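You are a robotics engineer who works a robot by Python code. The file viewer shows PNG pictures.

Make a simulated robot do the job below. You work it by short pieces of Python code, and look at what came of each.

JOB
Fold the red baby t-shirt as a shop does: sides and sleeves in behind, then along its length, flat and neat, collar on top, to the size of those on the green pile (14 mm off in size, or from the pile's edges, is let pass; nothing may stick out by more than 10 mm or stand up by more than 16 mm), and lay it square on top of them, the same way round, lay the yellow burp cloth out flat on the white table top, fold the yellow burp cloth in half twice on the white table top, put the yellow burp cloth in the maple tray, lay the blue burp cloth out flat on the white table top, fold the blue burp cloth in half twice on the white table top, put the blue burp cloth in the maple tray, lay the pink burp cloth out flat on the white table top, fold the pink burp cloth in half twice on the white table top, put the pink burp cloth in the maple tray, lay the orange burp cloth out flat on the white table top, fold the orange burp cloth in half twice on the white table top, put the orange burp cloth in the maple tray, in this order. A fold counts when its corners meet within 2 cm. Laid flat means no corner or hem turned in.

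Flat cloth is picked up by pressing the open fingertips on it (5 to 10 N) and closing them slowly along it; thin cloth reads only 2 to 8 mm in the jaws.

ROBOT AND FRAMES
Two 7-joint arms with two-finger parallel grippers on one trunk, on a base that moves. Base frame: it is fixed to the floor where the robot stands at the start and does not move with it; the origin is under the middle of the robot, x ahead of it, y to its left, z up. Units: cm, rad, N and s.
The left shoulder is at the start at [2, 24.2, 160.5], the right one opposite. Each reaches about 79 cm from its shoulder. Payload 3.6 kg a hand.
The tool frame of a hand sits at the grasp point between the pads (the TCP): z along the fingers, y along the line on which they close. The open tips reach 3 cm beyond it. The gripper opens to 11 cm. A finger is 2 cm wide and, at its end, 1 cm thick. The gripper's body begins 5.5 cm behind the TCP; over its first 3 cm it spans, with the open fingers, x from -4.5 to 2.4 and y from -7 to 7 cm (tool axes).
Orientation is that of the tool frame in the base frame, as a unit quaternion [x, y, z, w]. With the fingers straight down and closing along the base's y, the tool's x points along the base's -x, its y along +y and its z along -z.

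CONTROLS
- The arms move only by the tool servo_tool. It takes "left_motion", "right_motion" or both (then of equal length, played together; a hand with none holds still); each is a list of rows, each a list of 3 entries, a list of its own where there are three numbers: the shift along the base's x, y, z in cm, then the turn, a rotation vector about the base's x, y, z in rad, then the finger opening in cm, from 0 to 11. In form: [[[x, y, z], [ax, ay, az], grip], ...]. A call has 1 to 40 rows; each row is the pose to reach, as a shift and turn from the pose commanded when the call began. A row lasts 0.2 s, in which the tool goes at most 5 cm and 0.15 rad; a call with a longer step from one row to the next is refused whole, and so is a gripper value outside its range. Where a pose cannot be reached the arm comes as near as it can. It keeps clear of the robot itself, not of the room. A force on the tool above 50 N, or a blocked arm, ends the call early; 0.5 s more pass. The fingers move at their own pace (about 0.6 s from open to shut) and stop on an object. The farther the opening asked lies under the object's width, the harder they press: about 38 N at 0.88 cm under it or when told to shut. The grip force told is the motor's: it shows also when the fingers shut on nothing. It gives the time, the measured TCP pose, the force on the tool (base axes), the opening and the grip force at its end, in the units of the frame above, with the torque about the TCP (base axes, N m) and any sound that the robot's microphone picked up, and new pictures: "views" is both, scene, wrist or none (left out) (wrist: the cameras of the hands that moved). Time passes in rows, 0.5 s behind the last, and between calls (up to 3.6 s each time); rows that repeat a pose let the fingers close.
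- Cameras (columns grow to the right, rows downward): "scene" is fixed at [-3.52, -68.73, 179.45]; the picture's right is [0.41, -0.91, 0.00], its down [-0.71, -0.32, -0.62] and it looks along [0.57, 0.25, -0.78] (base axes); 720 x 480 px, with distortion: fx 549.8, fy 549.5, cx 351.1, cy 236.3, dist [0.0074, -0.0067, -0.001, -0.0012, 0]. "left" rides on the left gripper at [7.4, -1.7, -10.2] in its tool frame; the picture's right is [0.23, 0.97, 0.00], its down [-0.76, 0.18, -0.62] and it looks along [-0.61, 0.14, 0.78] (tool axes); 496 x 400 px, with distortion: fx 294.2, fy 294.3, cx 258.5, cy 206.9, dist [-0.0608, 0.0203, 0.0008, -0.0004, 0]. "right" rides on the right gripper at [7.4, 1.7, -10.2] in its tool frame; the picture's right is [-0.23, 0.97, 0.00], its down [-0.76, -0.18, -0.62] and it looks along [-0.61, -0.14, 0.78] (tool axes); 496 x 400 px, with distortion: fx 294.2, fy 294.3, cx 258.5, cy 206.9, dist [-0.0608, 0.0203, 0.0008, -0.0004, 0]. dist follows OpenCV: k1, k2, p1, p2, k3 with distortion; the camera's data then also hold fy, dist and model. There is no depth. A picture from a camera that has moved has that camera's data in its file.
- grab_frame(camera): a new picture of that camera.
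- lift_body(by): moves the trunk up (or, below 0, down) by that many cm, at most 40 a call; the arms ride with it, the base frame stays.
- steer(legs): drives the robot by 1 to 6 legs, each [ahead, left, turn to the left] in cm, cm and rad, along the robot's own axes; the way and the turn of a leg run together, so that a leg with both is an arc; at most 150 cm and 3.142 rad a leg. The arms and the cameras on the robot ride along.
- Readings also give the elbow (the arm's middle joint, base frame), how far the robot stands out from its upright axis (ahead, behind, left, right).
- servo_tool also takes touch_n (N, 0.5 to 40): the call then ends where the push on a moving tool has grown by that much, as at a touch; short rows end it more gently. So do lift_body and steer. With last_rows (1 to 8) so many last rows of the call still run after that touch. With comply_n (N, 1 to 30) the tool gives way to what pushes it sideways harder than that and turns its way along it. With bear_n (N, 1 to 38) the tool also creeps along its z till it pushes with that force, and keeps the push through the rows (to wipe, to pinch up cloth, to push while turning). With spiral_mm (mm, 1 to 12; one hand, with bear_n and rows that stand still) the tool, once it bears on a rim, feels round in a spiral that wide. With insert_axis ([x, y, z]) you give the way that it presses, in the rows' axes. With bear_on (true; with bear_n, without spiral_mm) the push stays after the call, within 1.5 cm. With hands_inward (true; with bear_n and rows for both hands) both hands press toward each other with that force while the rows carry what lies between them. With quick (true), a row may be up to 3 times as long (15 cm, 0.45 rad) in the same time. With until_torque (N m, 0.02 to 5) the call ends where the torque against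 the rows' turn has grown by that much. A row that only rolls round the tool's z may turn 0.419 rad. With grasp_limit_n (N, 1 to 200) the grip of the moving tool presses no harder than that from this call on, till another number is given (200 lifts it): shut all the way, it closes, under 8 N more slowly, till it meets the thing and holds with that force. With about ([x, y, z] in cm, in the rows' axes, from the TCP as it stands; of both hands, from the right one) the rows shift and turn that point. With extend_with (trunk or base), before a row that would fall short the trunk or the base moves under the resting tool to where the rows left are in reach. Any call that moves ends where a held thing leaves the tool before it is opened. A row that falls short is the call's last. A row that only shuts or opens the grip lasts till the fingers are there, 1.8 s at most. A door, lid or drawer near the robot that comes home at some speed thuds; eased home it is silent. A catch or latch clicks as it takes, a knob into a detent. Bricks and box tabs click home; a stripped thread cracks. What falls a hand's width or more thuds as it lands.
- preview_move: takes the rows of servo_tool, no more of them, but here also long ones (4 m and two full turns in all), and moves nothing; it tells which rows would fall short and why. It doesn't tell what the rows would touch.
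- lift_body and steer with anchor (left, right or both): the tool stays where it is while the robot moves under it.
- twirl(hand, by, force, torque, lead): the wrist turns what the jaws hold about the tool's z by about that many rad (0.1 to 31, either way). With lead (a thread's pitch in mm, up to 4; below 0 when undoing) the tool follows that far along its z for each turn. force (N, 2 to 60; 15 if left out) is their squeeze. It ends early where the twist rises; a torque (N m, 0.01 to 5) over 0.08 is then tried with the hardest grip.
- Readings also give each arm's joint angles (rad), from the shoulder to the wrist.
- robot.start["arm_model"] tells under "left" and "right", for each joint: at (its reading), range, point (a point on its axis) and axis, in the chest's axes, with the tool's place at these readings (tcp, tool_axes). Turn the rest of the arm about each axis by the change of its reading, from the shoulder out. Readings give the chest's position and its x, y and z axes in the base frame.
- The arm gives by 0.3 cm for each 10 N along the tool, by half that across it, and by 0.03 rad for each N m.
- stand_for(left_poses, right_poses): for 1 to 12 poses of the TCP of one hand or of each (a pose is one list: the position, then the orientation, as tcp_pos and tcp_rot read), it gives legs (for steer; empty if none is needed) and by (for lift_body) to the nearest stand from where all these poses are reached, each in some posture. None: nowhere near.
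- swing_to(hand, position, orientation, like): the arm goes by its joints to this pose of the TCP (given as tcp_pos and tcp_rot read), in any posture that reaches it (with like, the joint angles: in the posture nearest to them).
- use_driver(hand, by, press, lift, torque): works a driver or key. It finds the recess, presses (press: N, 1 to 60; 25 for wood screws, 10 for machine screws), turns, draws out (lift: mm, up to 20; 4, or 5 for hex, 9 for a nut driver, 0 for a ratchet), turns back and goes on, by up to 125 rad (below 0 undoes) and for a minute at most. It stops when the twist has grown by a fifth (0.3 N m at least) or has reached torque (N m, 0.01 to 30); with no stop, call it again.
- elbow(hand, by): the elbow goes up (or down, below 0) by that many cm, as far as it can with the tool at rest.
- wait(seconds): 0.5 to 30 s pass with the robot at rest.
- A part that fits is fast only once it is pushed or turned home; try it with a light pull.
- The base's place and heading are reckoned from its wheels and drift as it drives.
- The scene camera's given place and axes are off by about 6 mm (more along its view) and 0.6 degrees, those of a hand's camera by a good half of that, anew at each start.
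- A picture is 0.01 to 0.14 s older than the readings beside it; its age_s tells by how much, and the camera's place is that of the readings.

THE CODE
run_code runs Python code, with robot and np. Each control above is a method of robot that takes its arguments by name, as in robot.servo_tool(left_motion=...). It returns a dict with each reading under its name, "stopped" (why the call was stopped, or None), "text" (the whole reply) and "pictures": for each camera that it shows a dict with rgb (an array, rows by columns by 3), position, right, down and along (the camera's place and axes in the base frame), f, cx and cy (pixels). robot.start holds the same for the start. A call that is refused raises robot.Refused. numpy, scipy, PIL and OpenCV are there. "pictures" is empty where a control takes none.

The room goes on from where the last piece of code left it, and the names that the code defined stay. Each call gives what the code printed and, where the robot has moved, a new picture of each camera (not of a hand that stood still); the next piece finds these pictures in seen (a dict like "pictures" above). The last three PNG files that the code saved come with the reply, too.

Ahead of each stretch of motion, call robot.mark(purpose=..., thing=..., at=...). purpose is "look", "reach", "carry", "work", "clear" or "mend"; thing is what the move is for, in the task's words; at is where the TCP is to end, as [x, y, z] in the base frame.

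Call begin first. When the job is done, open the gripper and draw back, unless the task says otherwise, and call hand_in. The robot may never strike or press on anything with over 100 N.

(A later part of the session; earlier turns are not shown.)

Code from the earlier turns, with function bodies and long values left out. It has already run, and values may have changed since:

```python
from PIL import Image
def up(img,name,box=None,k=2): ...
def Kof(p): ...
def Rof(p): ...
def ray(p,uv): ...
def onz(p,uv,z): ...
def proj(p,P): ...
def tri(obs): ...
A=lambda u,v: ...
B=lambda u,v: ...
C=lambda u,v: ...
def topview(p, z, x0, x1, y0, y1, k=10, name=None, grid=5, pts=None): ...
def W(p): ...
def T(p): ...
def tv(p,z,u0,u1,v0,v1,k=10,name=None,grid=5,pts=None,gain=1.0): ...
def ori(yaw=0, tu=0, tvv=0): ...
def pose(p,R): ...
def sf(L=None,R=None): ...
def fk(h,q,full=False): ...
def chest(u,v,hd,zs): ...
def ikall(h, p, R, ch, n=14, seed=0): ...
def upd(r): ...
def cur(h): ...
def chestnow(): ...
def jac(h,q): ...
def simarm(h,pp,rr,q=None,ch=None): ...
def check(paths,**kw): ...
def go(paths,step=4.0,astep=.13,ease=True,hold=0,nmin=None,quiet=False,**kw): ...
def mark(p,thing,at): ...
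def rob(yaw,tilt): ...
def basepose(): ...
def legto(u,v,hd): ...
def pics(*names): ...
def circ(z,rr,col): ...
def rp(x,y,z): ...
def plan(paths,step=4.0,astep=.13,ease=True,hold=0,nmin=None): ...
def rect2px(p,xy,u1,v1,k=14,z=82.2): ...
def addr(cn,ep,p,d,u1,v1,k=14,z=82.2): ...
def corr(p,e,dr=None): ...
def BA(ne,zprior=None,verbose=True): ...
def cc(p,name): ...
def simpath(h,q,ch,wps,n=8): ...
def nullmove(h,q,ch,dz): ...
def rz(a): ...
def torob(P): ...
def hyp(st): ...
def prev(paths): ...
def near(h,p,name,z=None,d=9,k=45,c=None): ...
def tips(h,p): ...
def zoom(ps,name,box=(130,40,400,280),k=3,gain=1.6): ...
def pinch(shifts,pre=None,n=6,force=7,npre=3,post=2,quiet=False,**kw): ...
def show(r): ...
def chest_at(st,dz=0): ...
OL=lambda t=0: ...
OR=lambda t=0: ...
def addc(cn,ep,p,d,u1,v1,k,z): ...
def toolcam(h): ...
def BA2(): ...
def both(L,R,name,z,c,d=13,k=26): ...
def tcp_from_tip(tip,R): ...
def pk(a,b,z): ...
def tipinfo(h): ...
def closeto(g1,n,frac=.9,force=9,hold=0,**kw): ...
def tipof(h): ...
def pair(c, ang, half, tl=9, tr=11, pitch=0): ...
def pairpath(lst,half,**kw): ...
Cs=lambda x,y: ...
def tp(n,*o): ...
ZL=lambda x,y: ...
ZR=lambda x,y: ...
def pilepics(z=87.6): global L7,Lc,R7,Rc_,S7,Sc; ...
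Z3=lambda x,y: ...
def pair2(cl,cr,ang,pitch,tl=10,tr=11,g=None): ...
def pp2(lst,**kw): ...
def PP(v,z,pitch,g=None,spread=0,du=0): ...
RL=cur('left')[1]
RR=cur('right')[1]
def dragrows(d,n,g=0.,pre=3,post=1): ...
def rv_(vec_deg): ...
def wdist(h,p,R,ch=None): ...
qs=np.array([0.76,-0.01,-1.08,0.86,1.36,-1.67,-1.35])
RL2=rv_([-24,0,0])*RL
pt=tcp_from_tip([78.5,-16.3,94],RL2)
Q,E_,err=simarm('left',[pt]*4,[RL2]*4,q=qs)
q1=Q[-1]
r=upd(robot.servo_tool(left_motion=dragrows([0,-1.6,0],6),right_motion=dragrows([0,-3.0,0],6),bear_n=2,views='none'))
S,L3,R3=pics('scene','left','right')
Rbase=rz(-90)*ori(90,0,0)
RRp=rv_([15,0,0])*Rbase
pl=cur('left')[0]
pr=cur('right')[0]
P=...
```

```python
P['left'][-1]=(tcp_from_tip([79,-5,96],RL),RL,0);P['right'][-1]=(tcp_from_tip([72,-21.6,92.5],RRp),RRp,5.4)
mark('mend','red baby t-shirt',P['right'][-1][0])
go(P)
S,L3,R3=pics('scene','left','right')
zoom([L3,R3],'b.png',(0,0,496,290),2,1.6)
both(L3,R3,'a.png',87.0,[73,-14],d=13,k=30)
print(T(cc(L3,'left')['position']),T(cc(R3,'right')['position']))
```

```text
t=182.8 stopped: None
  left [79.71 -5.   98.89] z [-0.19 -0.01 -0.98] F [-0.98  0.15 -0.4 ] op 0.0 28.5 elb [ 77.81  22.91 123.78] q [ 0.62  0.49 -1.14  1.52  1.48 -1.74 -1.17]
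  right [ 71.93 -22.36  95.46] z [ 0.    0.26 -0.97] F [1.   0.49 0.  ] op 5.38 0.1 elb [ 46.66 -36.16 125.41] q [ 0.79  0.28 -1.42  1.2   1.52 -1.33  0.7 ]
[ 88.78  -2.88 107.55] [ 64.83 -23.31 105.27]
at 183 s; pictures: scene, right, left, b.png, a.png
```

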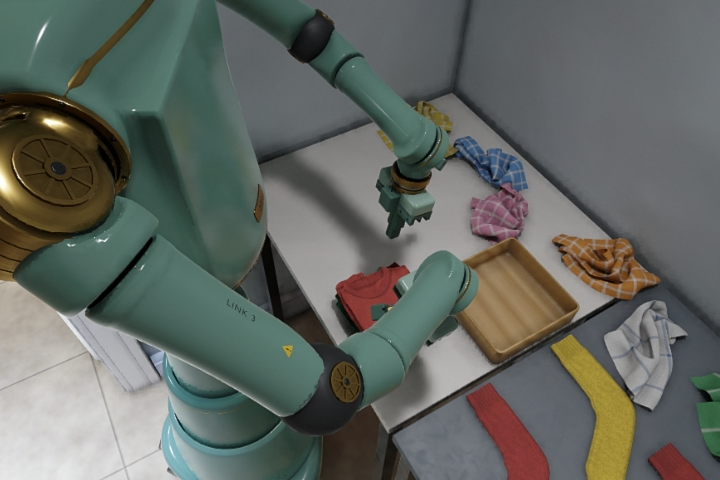

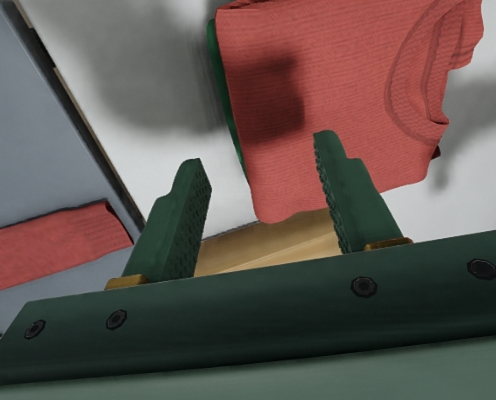

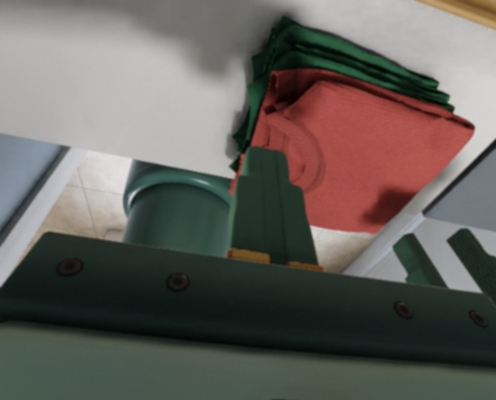

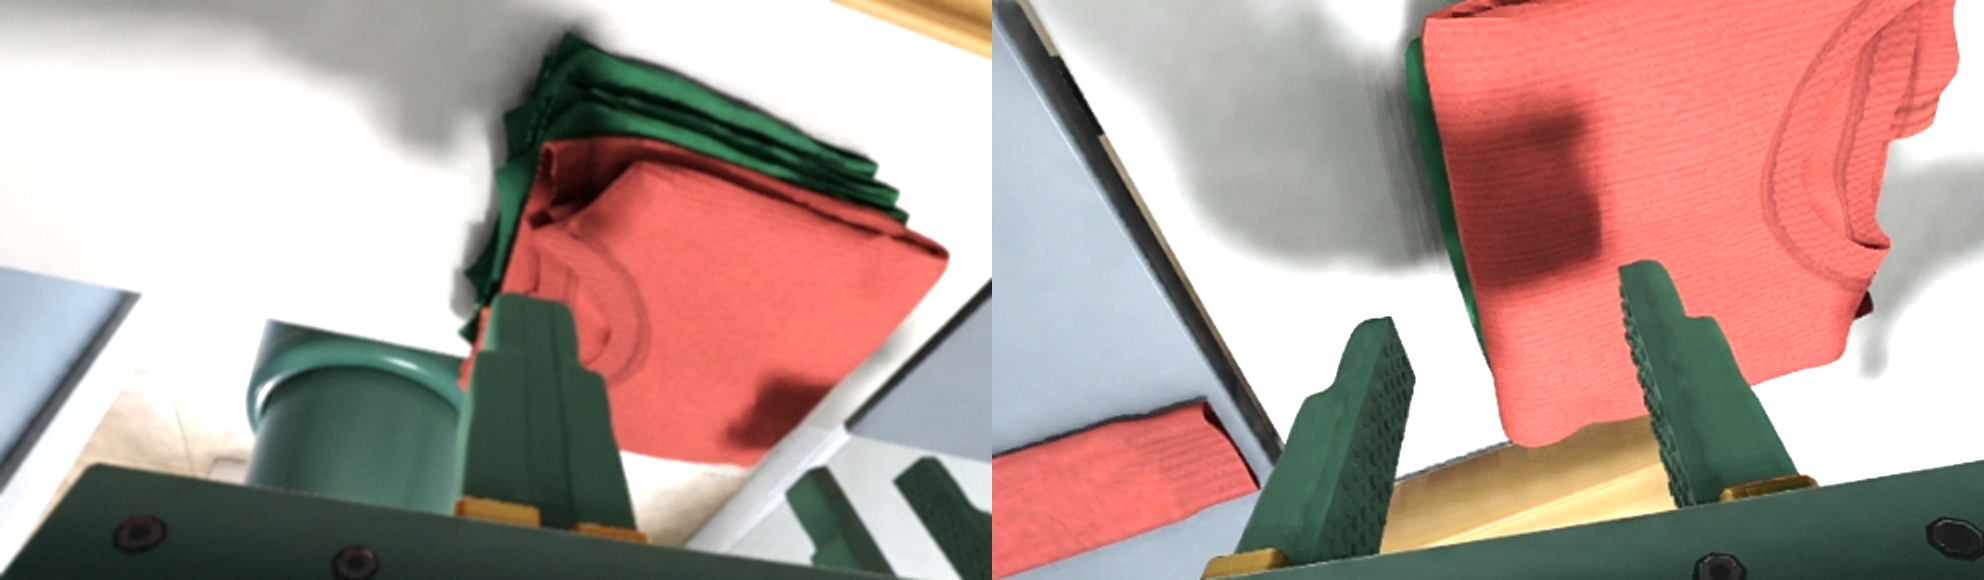

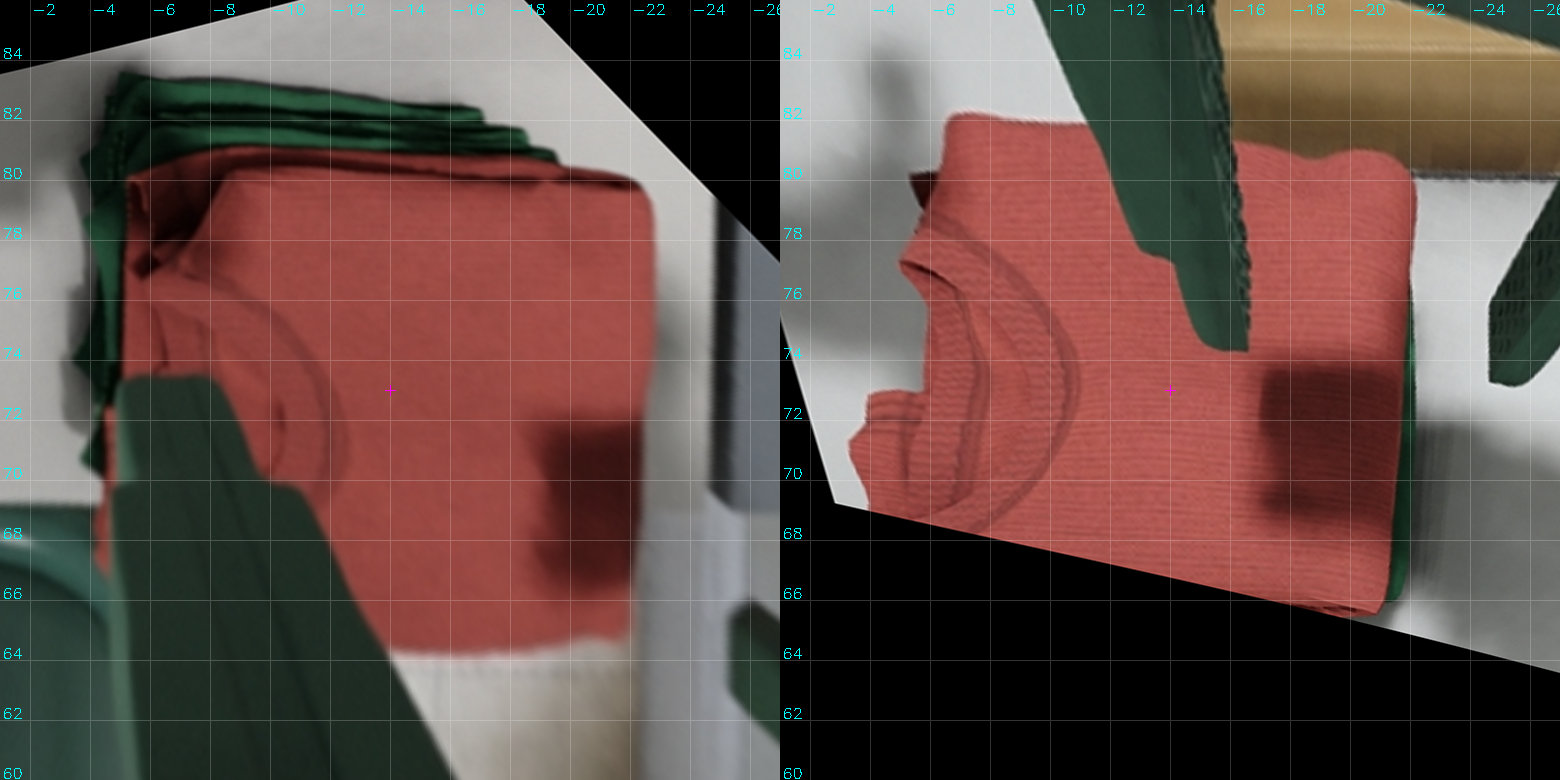

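```python
SS=[robot.grab_frame(camera='scene')['pictures']['scene'] for i in range(4)]
Sm=dict(SS[0]);Sm['rgb']=np.mean([s['rgb'] for s in SS],0).astype(np.uint8)
tv(cc(Sm,'scene'),87.6,60,88,-28,2,30,'a.png',grid=2,gain=1.6)
up(np.clip(Sm['rgb']*1.5,0,255).astype(np.uint8),'c.png',(325,250,425,330),10)
```

```text
at 183 s; pictures: a.png, c.png
```

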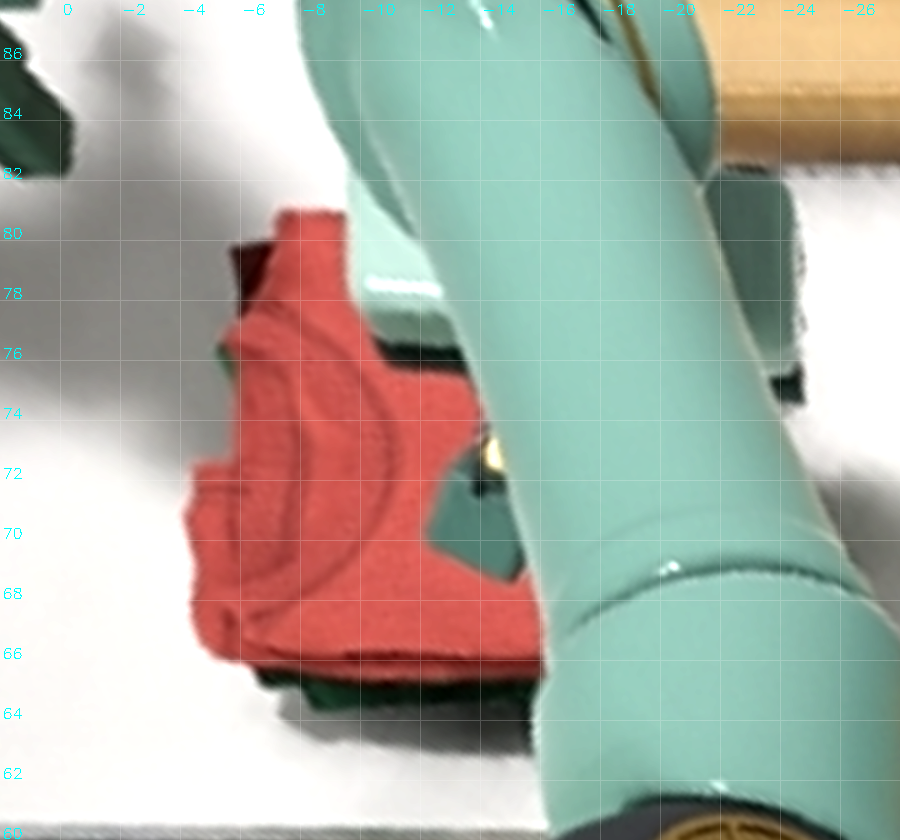

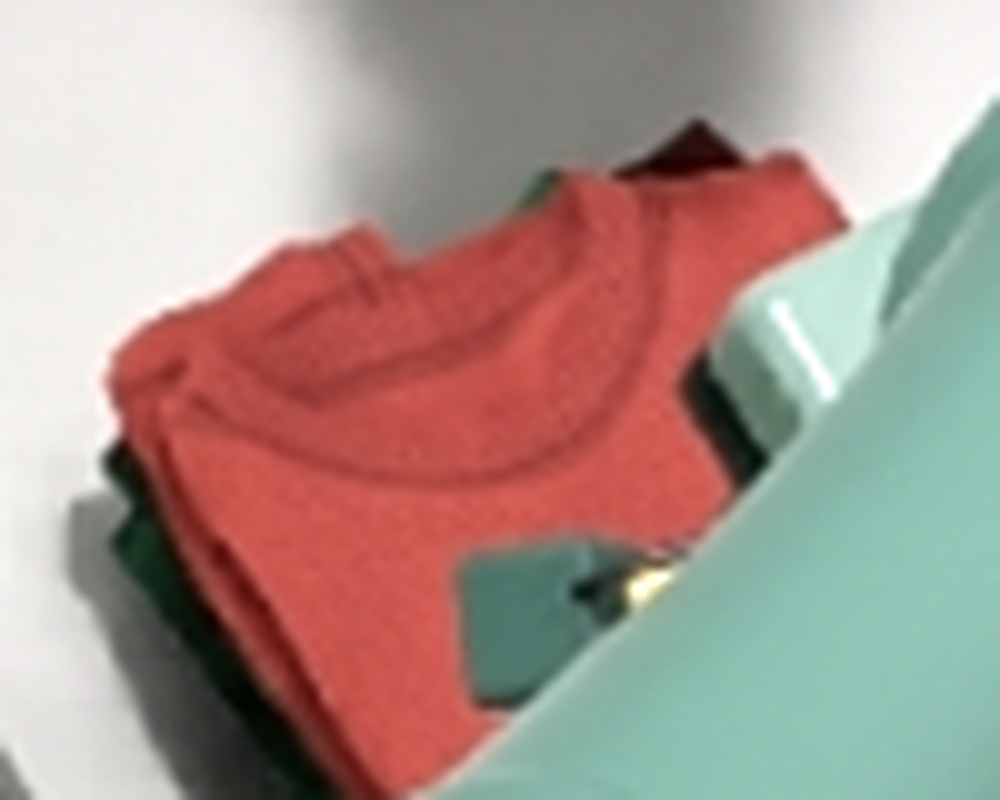

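```python
for tip in ([71.5,-21,86.5],[72,-21.5,87.3],[72,-24,89]): print(wdist('right',tcp_from_tip(tip,RRp),RRp))
P={'right':[(tcp_from_tip([71.5,-21.0,89.5],RRp),None,4.1),(tcp_from_tip([71.5,-20.95,87.0],RRp),None,4.1)]}
check(P,step=2)
```

```text
56.44193987624298
56.32036146689026
55.58158177782949
5 rows: every row is in reach
  right q_end [ 0.72  0.18 -1.41  0.95  1.46 -1.2   0.52] elbow end [ 47.41 -32.75 123.22] max v -32.8 min z 123.2 err 0.0
at 183 s; pictures: scene
```

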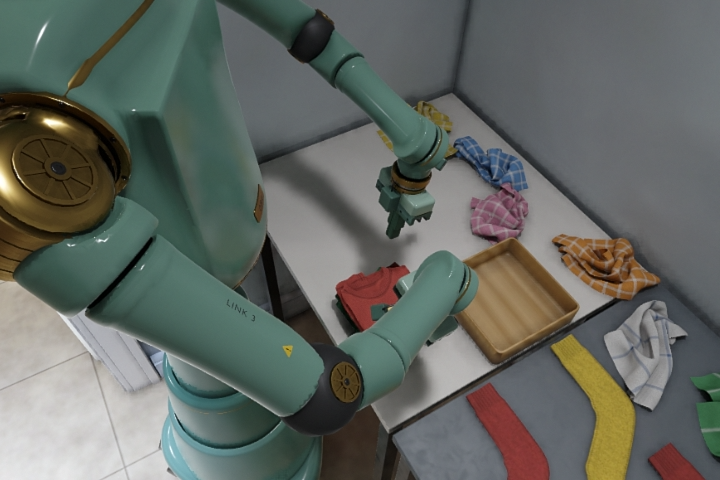

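```python
mark('mend','red baby t-shirt',tcp_from_tip([71.5,-19.4,87.2],RRp))
go(P,step=2,quiet=True)
tipinfo('right')
yv=T(RRp.apply([0,1,0]))
r=pinch({'right':yv*(4.1-.8)/2},n=7,force=4,npre=3,post=2)
tipinfo('right')
S,L3,R3=pics('scene','left','right')
zoom([L3,R3],'b.png',(0,0,496,290),2,1.6)
```

```text
right pad low edges [[70.4, -18.88, 87.39], [72.4, -18.88, 87.38], [70.41, -22.81, 86.31], [72.41, -22.8, 86.31]]
t=191.7 stopped: None
  left [79.7  -5.   98.89] z [-0.19 -0.01 -0.98] F [-0.59 -1.06  0.1 ] op 0.0 28.9 elb [ 77.81  22.91 123.78] q [ 0.62  0.49 -1.14  1.52  1.48 -1.74 -1.18]
  right [ 71.37 -19.98  89.67] z [ 0.01  0.26 -0.96] F [-0.28 -3.32  3.3 ] op 0.75 8.7 elb [ 47.41 -32.16 122.85] q [ 0.7   0.16 -1.42  0.96  1.43 -1.19  0.56]
right pad low edges [[70.39, -18.82, 86.87], [72.39, -18.83, 86.88], [70.39, -19.55, 86.67], [72.39, -19.55, 86.68]]
at 192 s; pictures: scene, right, b.png
```

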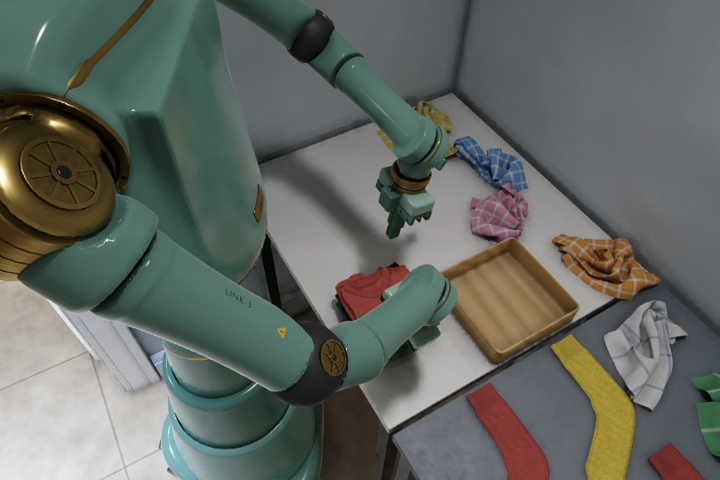

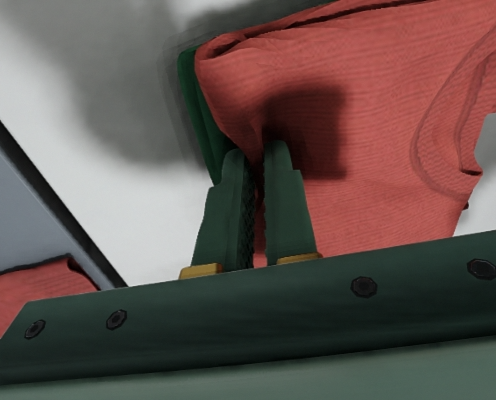

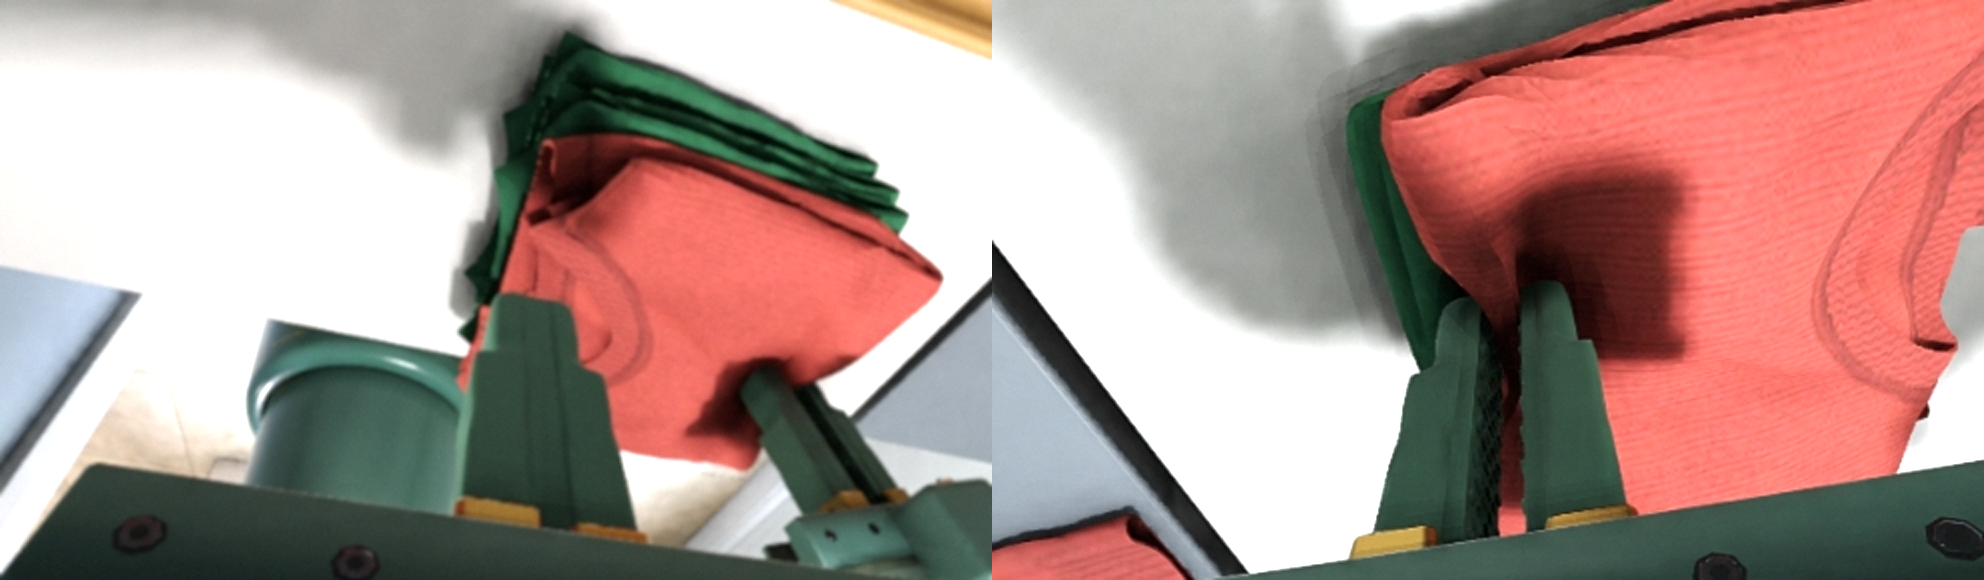

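```python
p=cur('right')[0]
mark('mend','red baby t-shirt',p+[0.4,-1.8,1.0])
go({'right':[(p+[0.05,-0.2,0.9],None,0),(p+[0.4,-1.8,1.0],None,0)]},step=.7)
S,L4,R4=pics('scene','left','right')
zoom([L4,R4],'b.png',(0,0,496,290),2,1.6)
Image.fromarray(np.hstack([near('left',L3,None,k=40,d=10,z=86.6,c=[73,-9]),near('left',L4,None,k=40,d=10,z=86.6,c=[73,-9])])).save('a.png')
tv(cc(S,'scene'),87.0,60,88,-28,2,30,'c.png',grid=2,gain=1.6);
```

```text
t=193.2 stopped: None
  left [79.72 -4.98 98.89] z [-0.19 -0.01 -0.98] F [-0.02  0.36  0.2 ] op 0.0 28.9 elb [ 77.81  22.91 123.78] q [ 0.62  0.49 -1.14  1.52  1.48 -1.74 -1.18]
  right [ 71.91 -21.79  90.46] z [ 0.01  0.27 -0.96] F [-0.03  0.72  0.2 ] op 0.7 7.2 elb [ 47.3  -32.84 123.21] q [ 0.72  0.19 -1.4   0.98  1.46 -1.22  0.54]
at 193 s; pictures: scene, right, b.png, a.png, c.png
```

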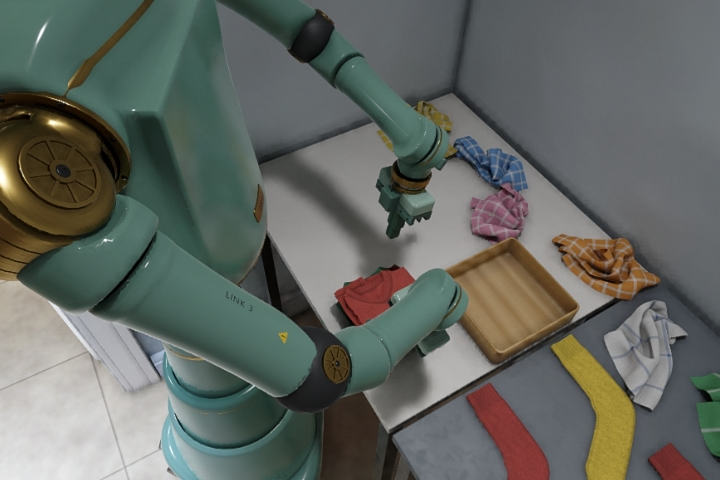

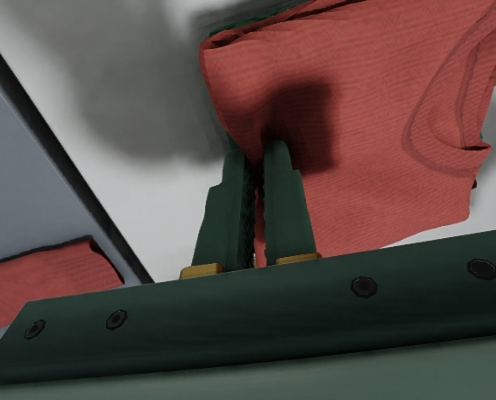

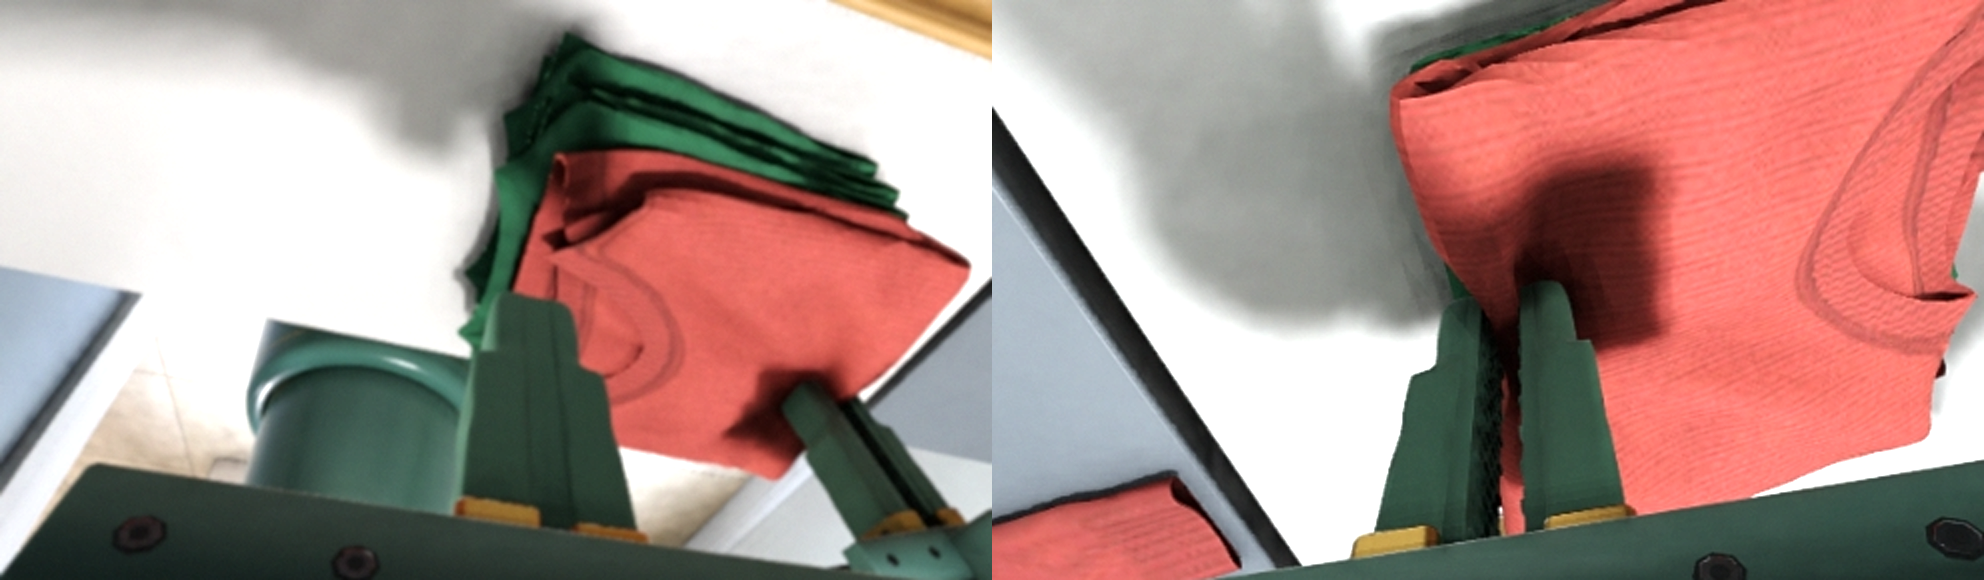

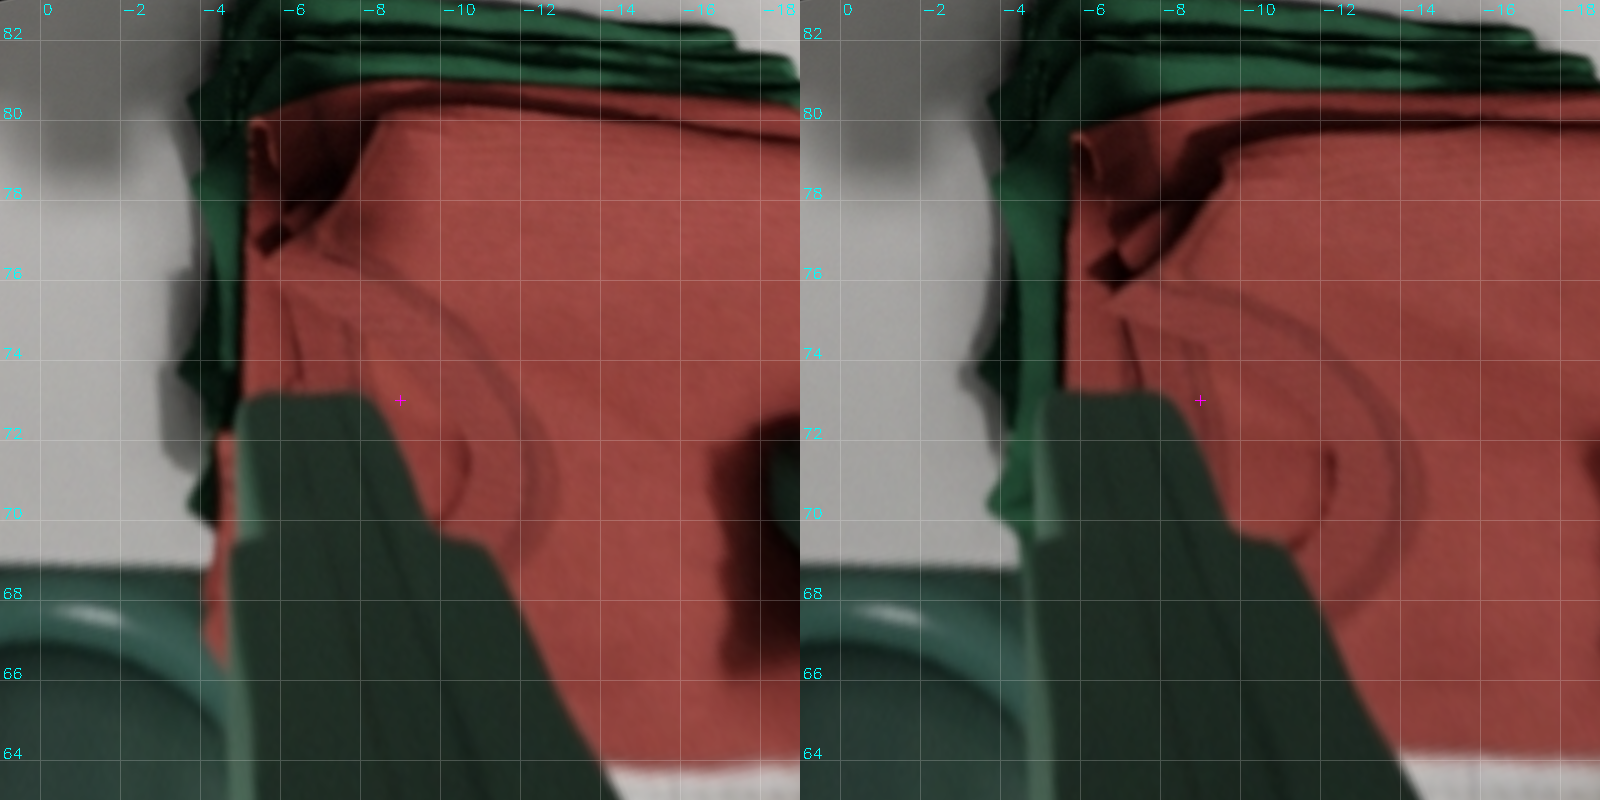

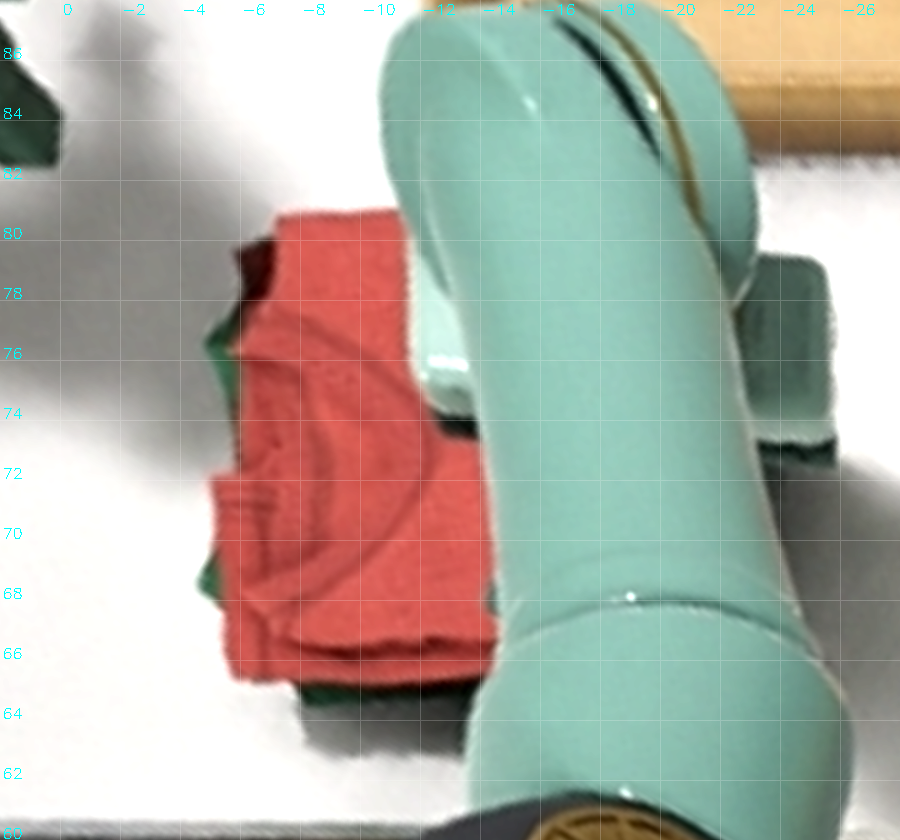

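```python
p=cur('right')[0]
p1=p+[0,-0.7,0]
mark('mend','red baby t-shirt',p1)
p2=p1-yv*1.3+[0,-.3,0.2]
go({'right':[(p1,None,0),(p1-yv*.5,None,1.8),(p2,None,3.4),(p2+[0,-1.0,2.2],None,3.4)]},step=.9,quiet=True)
mark('reach','red baby t-shirt',tcp_from_tip([68,-8,93.5],RR))
P={'right':[(p2+[0,0,5],None,3.4),(tcp_from_tip([68.5,-12,94.5],RR),RR,0)]}
go(P)
S,L4,R4=pics('scene','left','right')
zoom([L4,R4],'b.png',(0,0,496,290),2,1.6)
both(L4,R4,'a.png',87.3,[73,-14],d=13,k=30)
tv(cc(S,'scene'),87.6,60,88,-28,2,30,'c.png',grid=2,gain=1.6);
```

```text
t=197.1 stopped: None
  left [79.71 -4.99 98.89] z [-0.19 -0.01 -0.98] F [-0.28  0.54  0.3 ] op 0.0 28.9 elb [ 77.81  22.91 123.78] q [ 0.62  0.49 -1.14  1.52  1.48 -1.74 -1.18]
  right [ 67.87 -11.86  97.54] z [ 0.2  -0.   -0.98] F [-0.3  0.4  0.1] op 0.0 29.3 elb [ 45.42 -33.39 122.21] q [ 0.68  0.23 -1.58  1.63  0.97 -1.57  1.42]
at 197 s; pictures: scene, right, b.png, a.png, c.png
```

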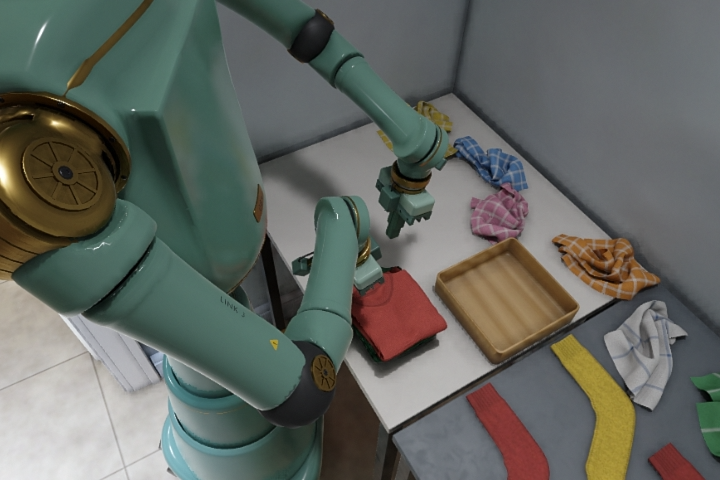

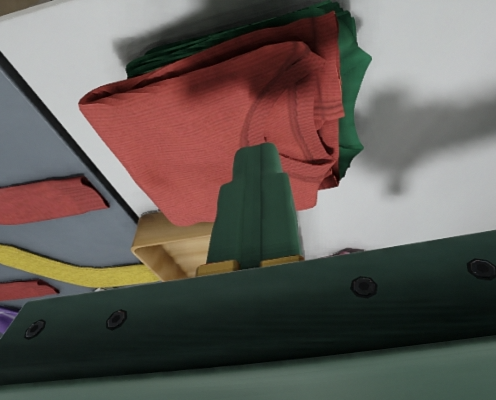

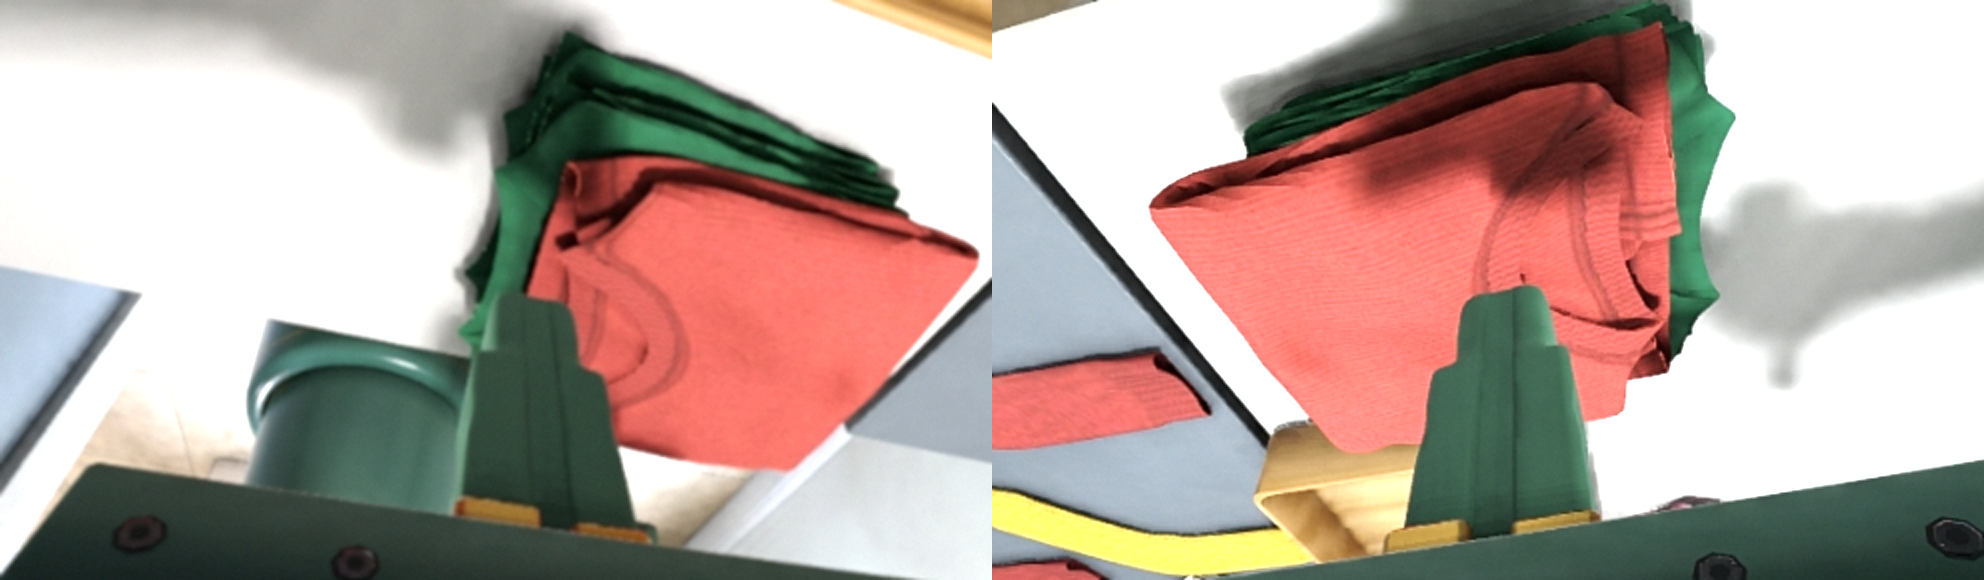

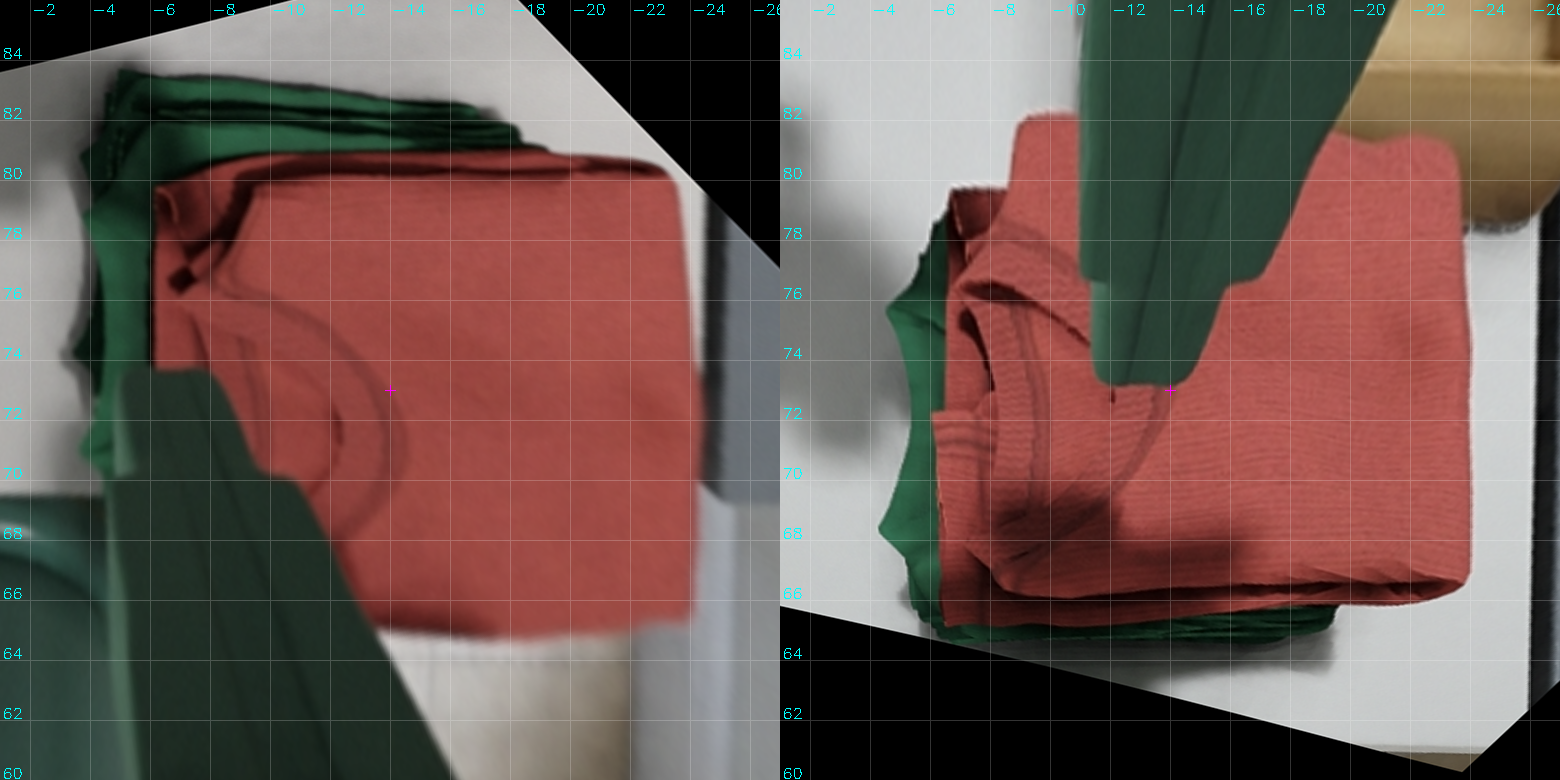

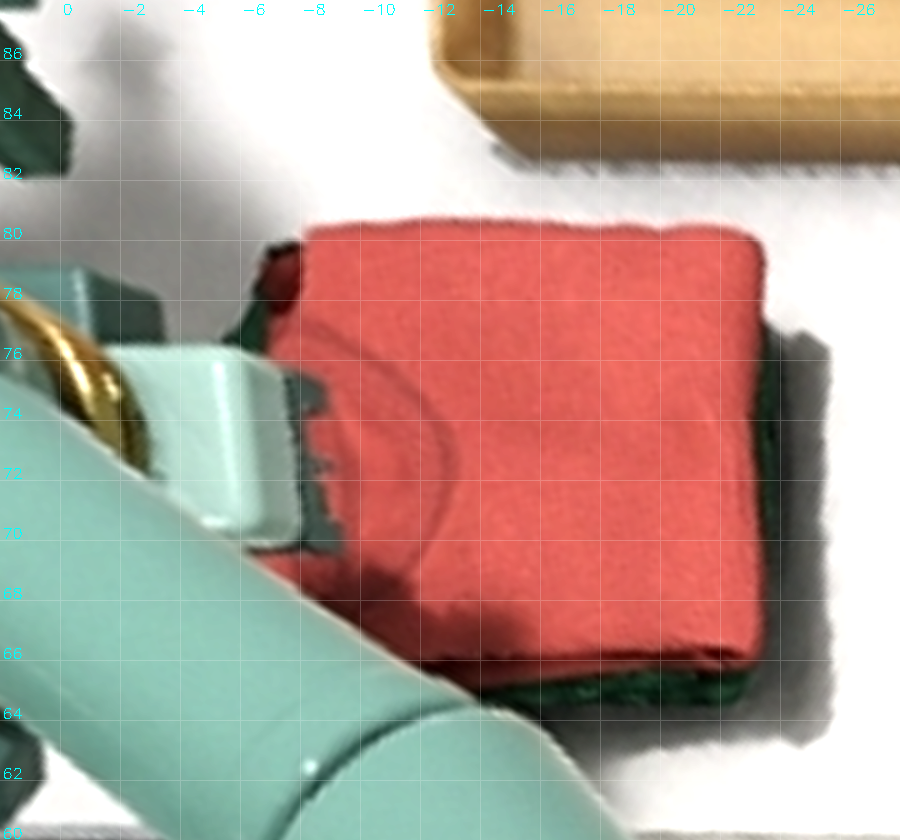

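```python
P={'left':[(tcp_from_tip([78.7,-10.0,91.5],RL),RL,0),(tcp_from_tip([78.6,-10.3,87.9],RL),RL,0)],
   'right':[(tcp_from_tip([67.9,-10.5,91.5],RR),RR,0),(tcp_from_tip([67.9,-10.3,87.8],RR),RR,0)]}
check(P,step=2)
mark('work','red baby t-shirt',tcp_from_tip([78.6,-7.2,87.5],RL))
go(P,step=2,quiet=True)
print(tipof('left'),tipof('right'))
r=upd(robot.servo_tool(left_motion=dragrows([0.1,3.0,0],7,pre=2),right_motion=dragrows([0.1,3.0,0],7,pre=2),bear_n=2,views='none'));show(r)
print(tipof('left'),tipof('right'))
S,L4,R4=pics('scene','left','right')
zoom([L4,R4],'b.png',(0,0,496,290),2,1.6)
tv(cc(S,'scene'),87.3,60,88,-28,2,30,'c.png',grid=2,gain=1.6);
```

```text
8 rows: every row is in reach
  left q_end [ 0.63  0.2  -1.16  1.    1.32 -1.49 -1.46] elbow end [ 74.48  14.57 121.93] max v 22.1 min z 121.9 err 0.0
  right q_end [ 0.6   0.13 -1.64  1.37  0.81 -1.34  1.32] elbow end [ 45.22 -29.8  120.51] max v -29.8 min z 120.5 err 0.0
[ 78.55 -10.06  87.81] [ 67.95 -10.25  87.53]
t=201.5 stopped: None
  left [79.01 -7.22 90.11] z [-0.19 -0.   -0.98] F [-0.15  0.88 -0.7 ] op 0.0 29.0 elb [ 74.69  17.97 121.3 ] q [ 0.58  0.29 -1.16  1.11  1.3  -1.48 -1.44]
  right [67.55 -7.21 89.9 ] z [ 0.2  -0.   -0.98] F [-0.16  0.38 -0.3 ] op 0.0 29.3 elb [ 45.9  -27.19 119.99] q [ 0.56  0.05 -1.64  1.29  0.78 -1.33  1.35]
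[78.45 -7.23 87.16] [68.16 -7.22 86.96]
at 202 s; pictures: scene, right, left, b.png, c.png
```

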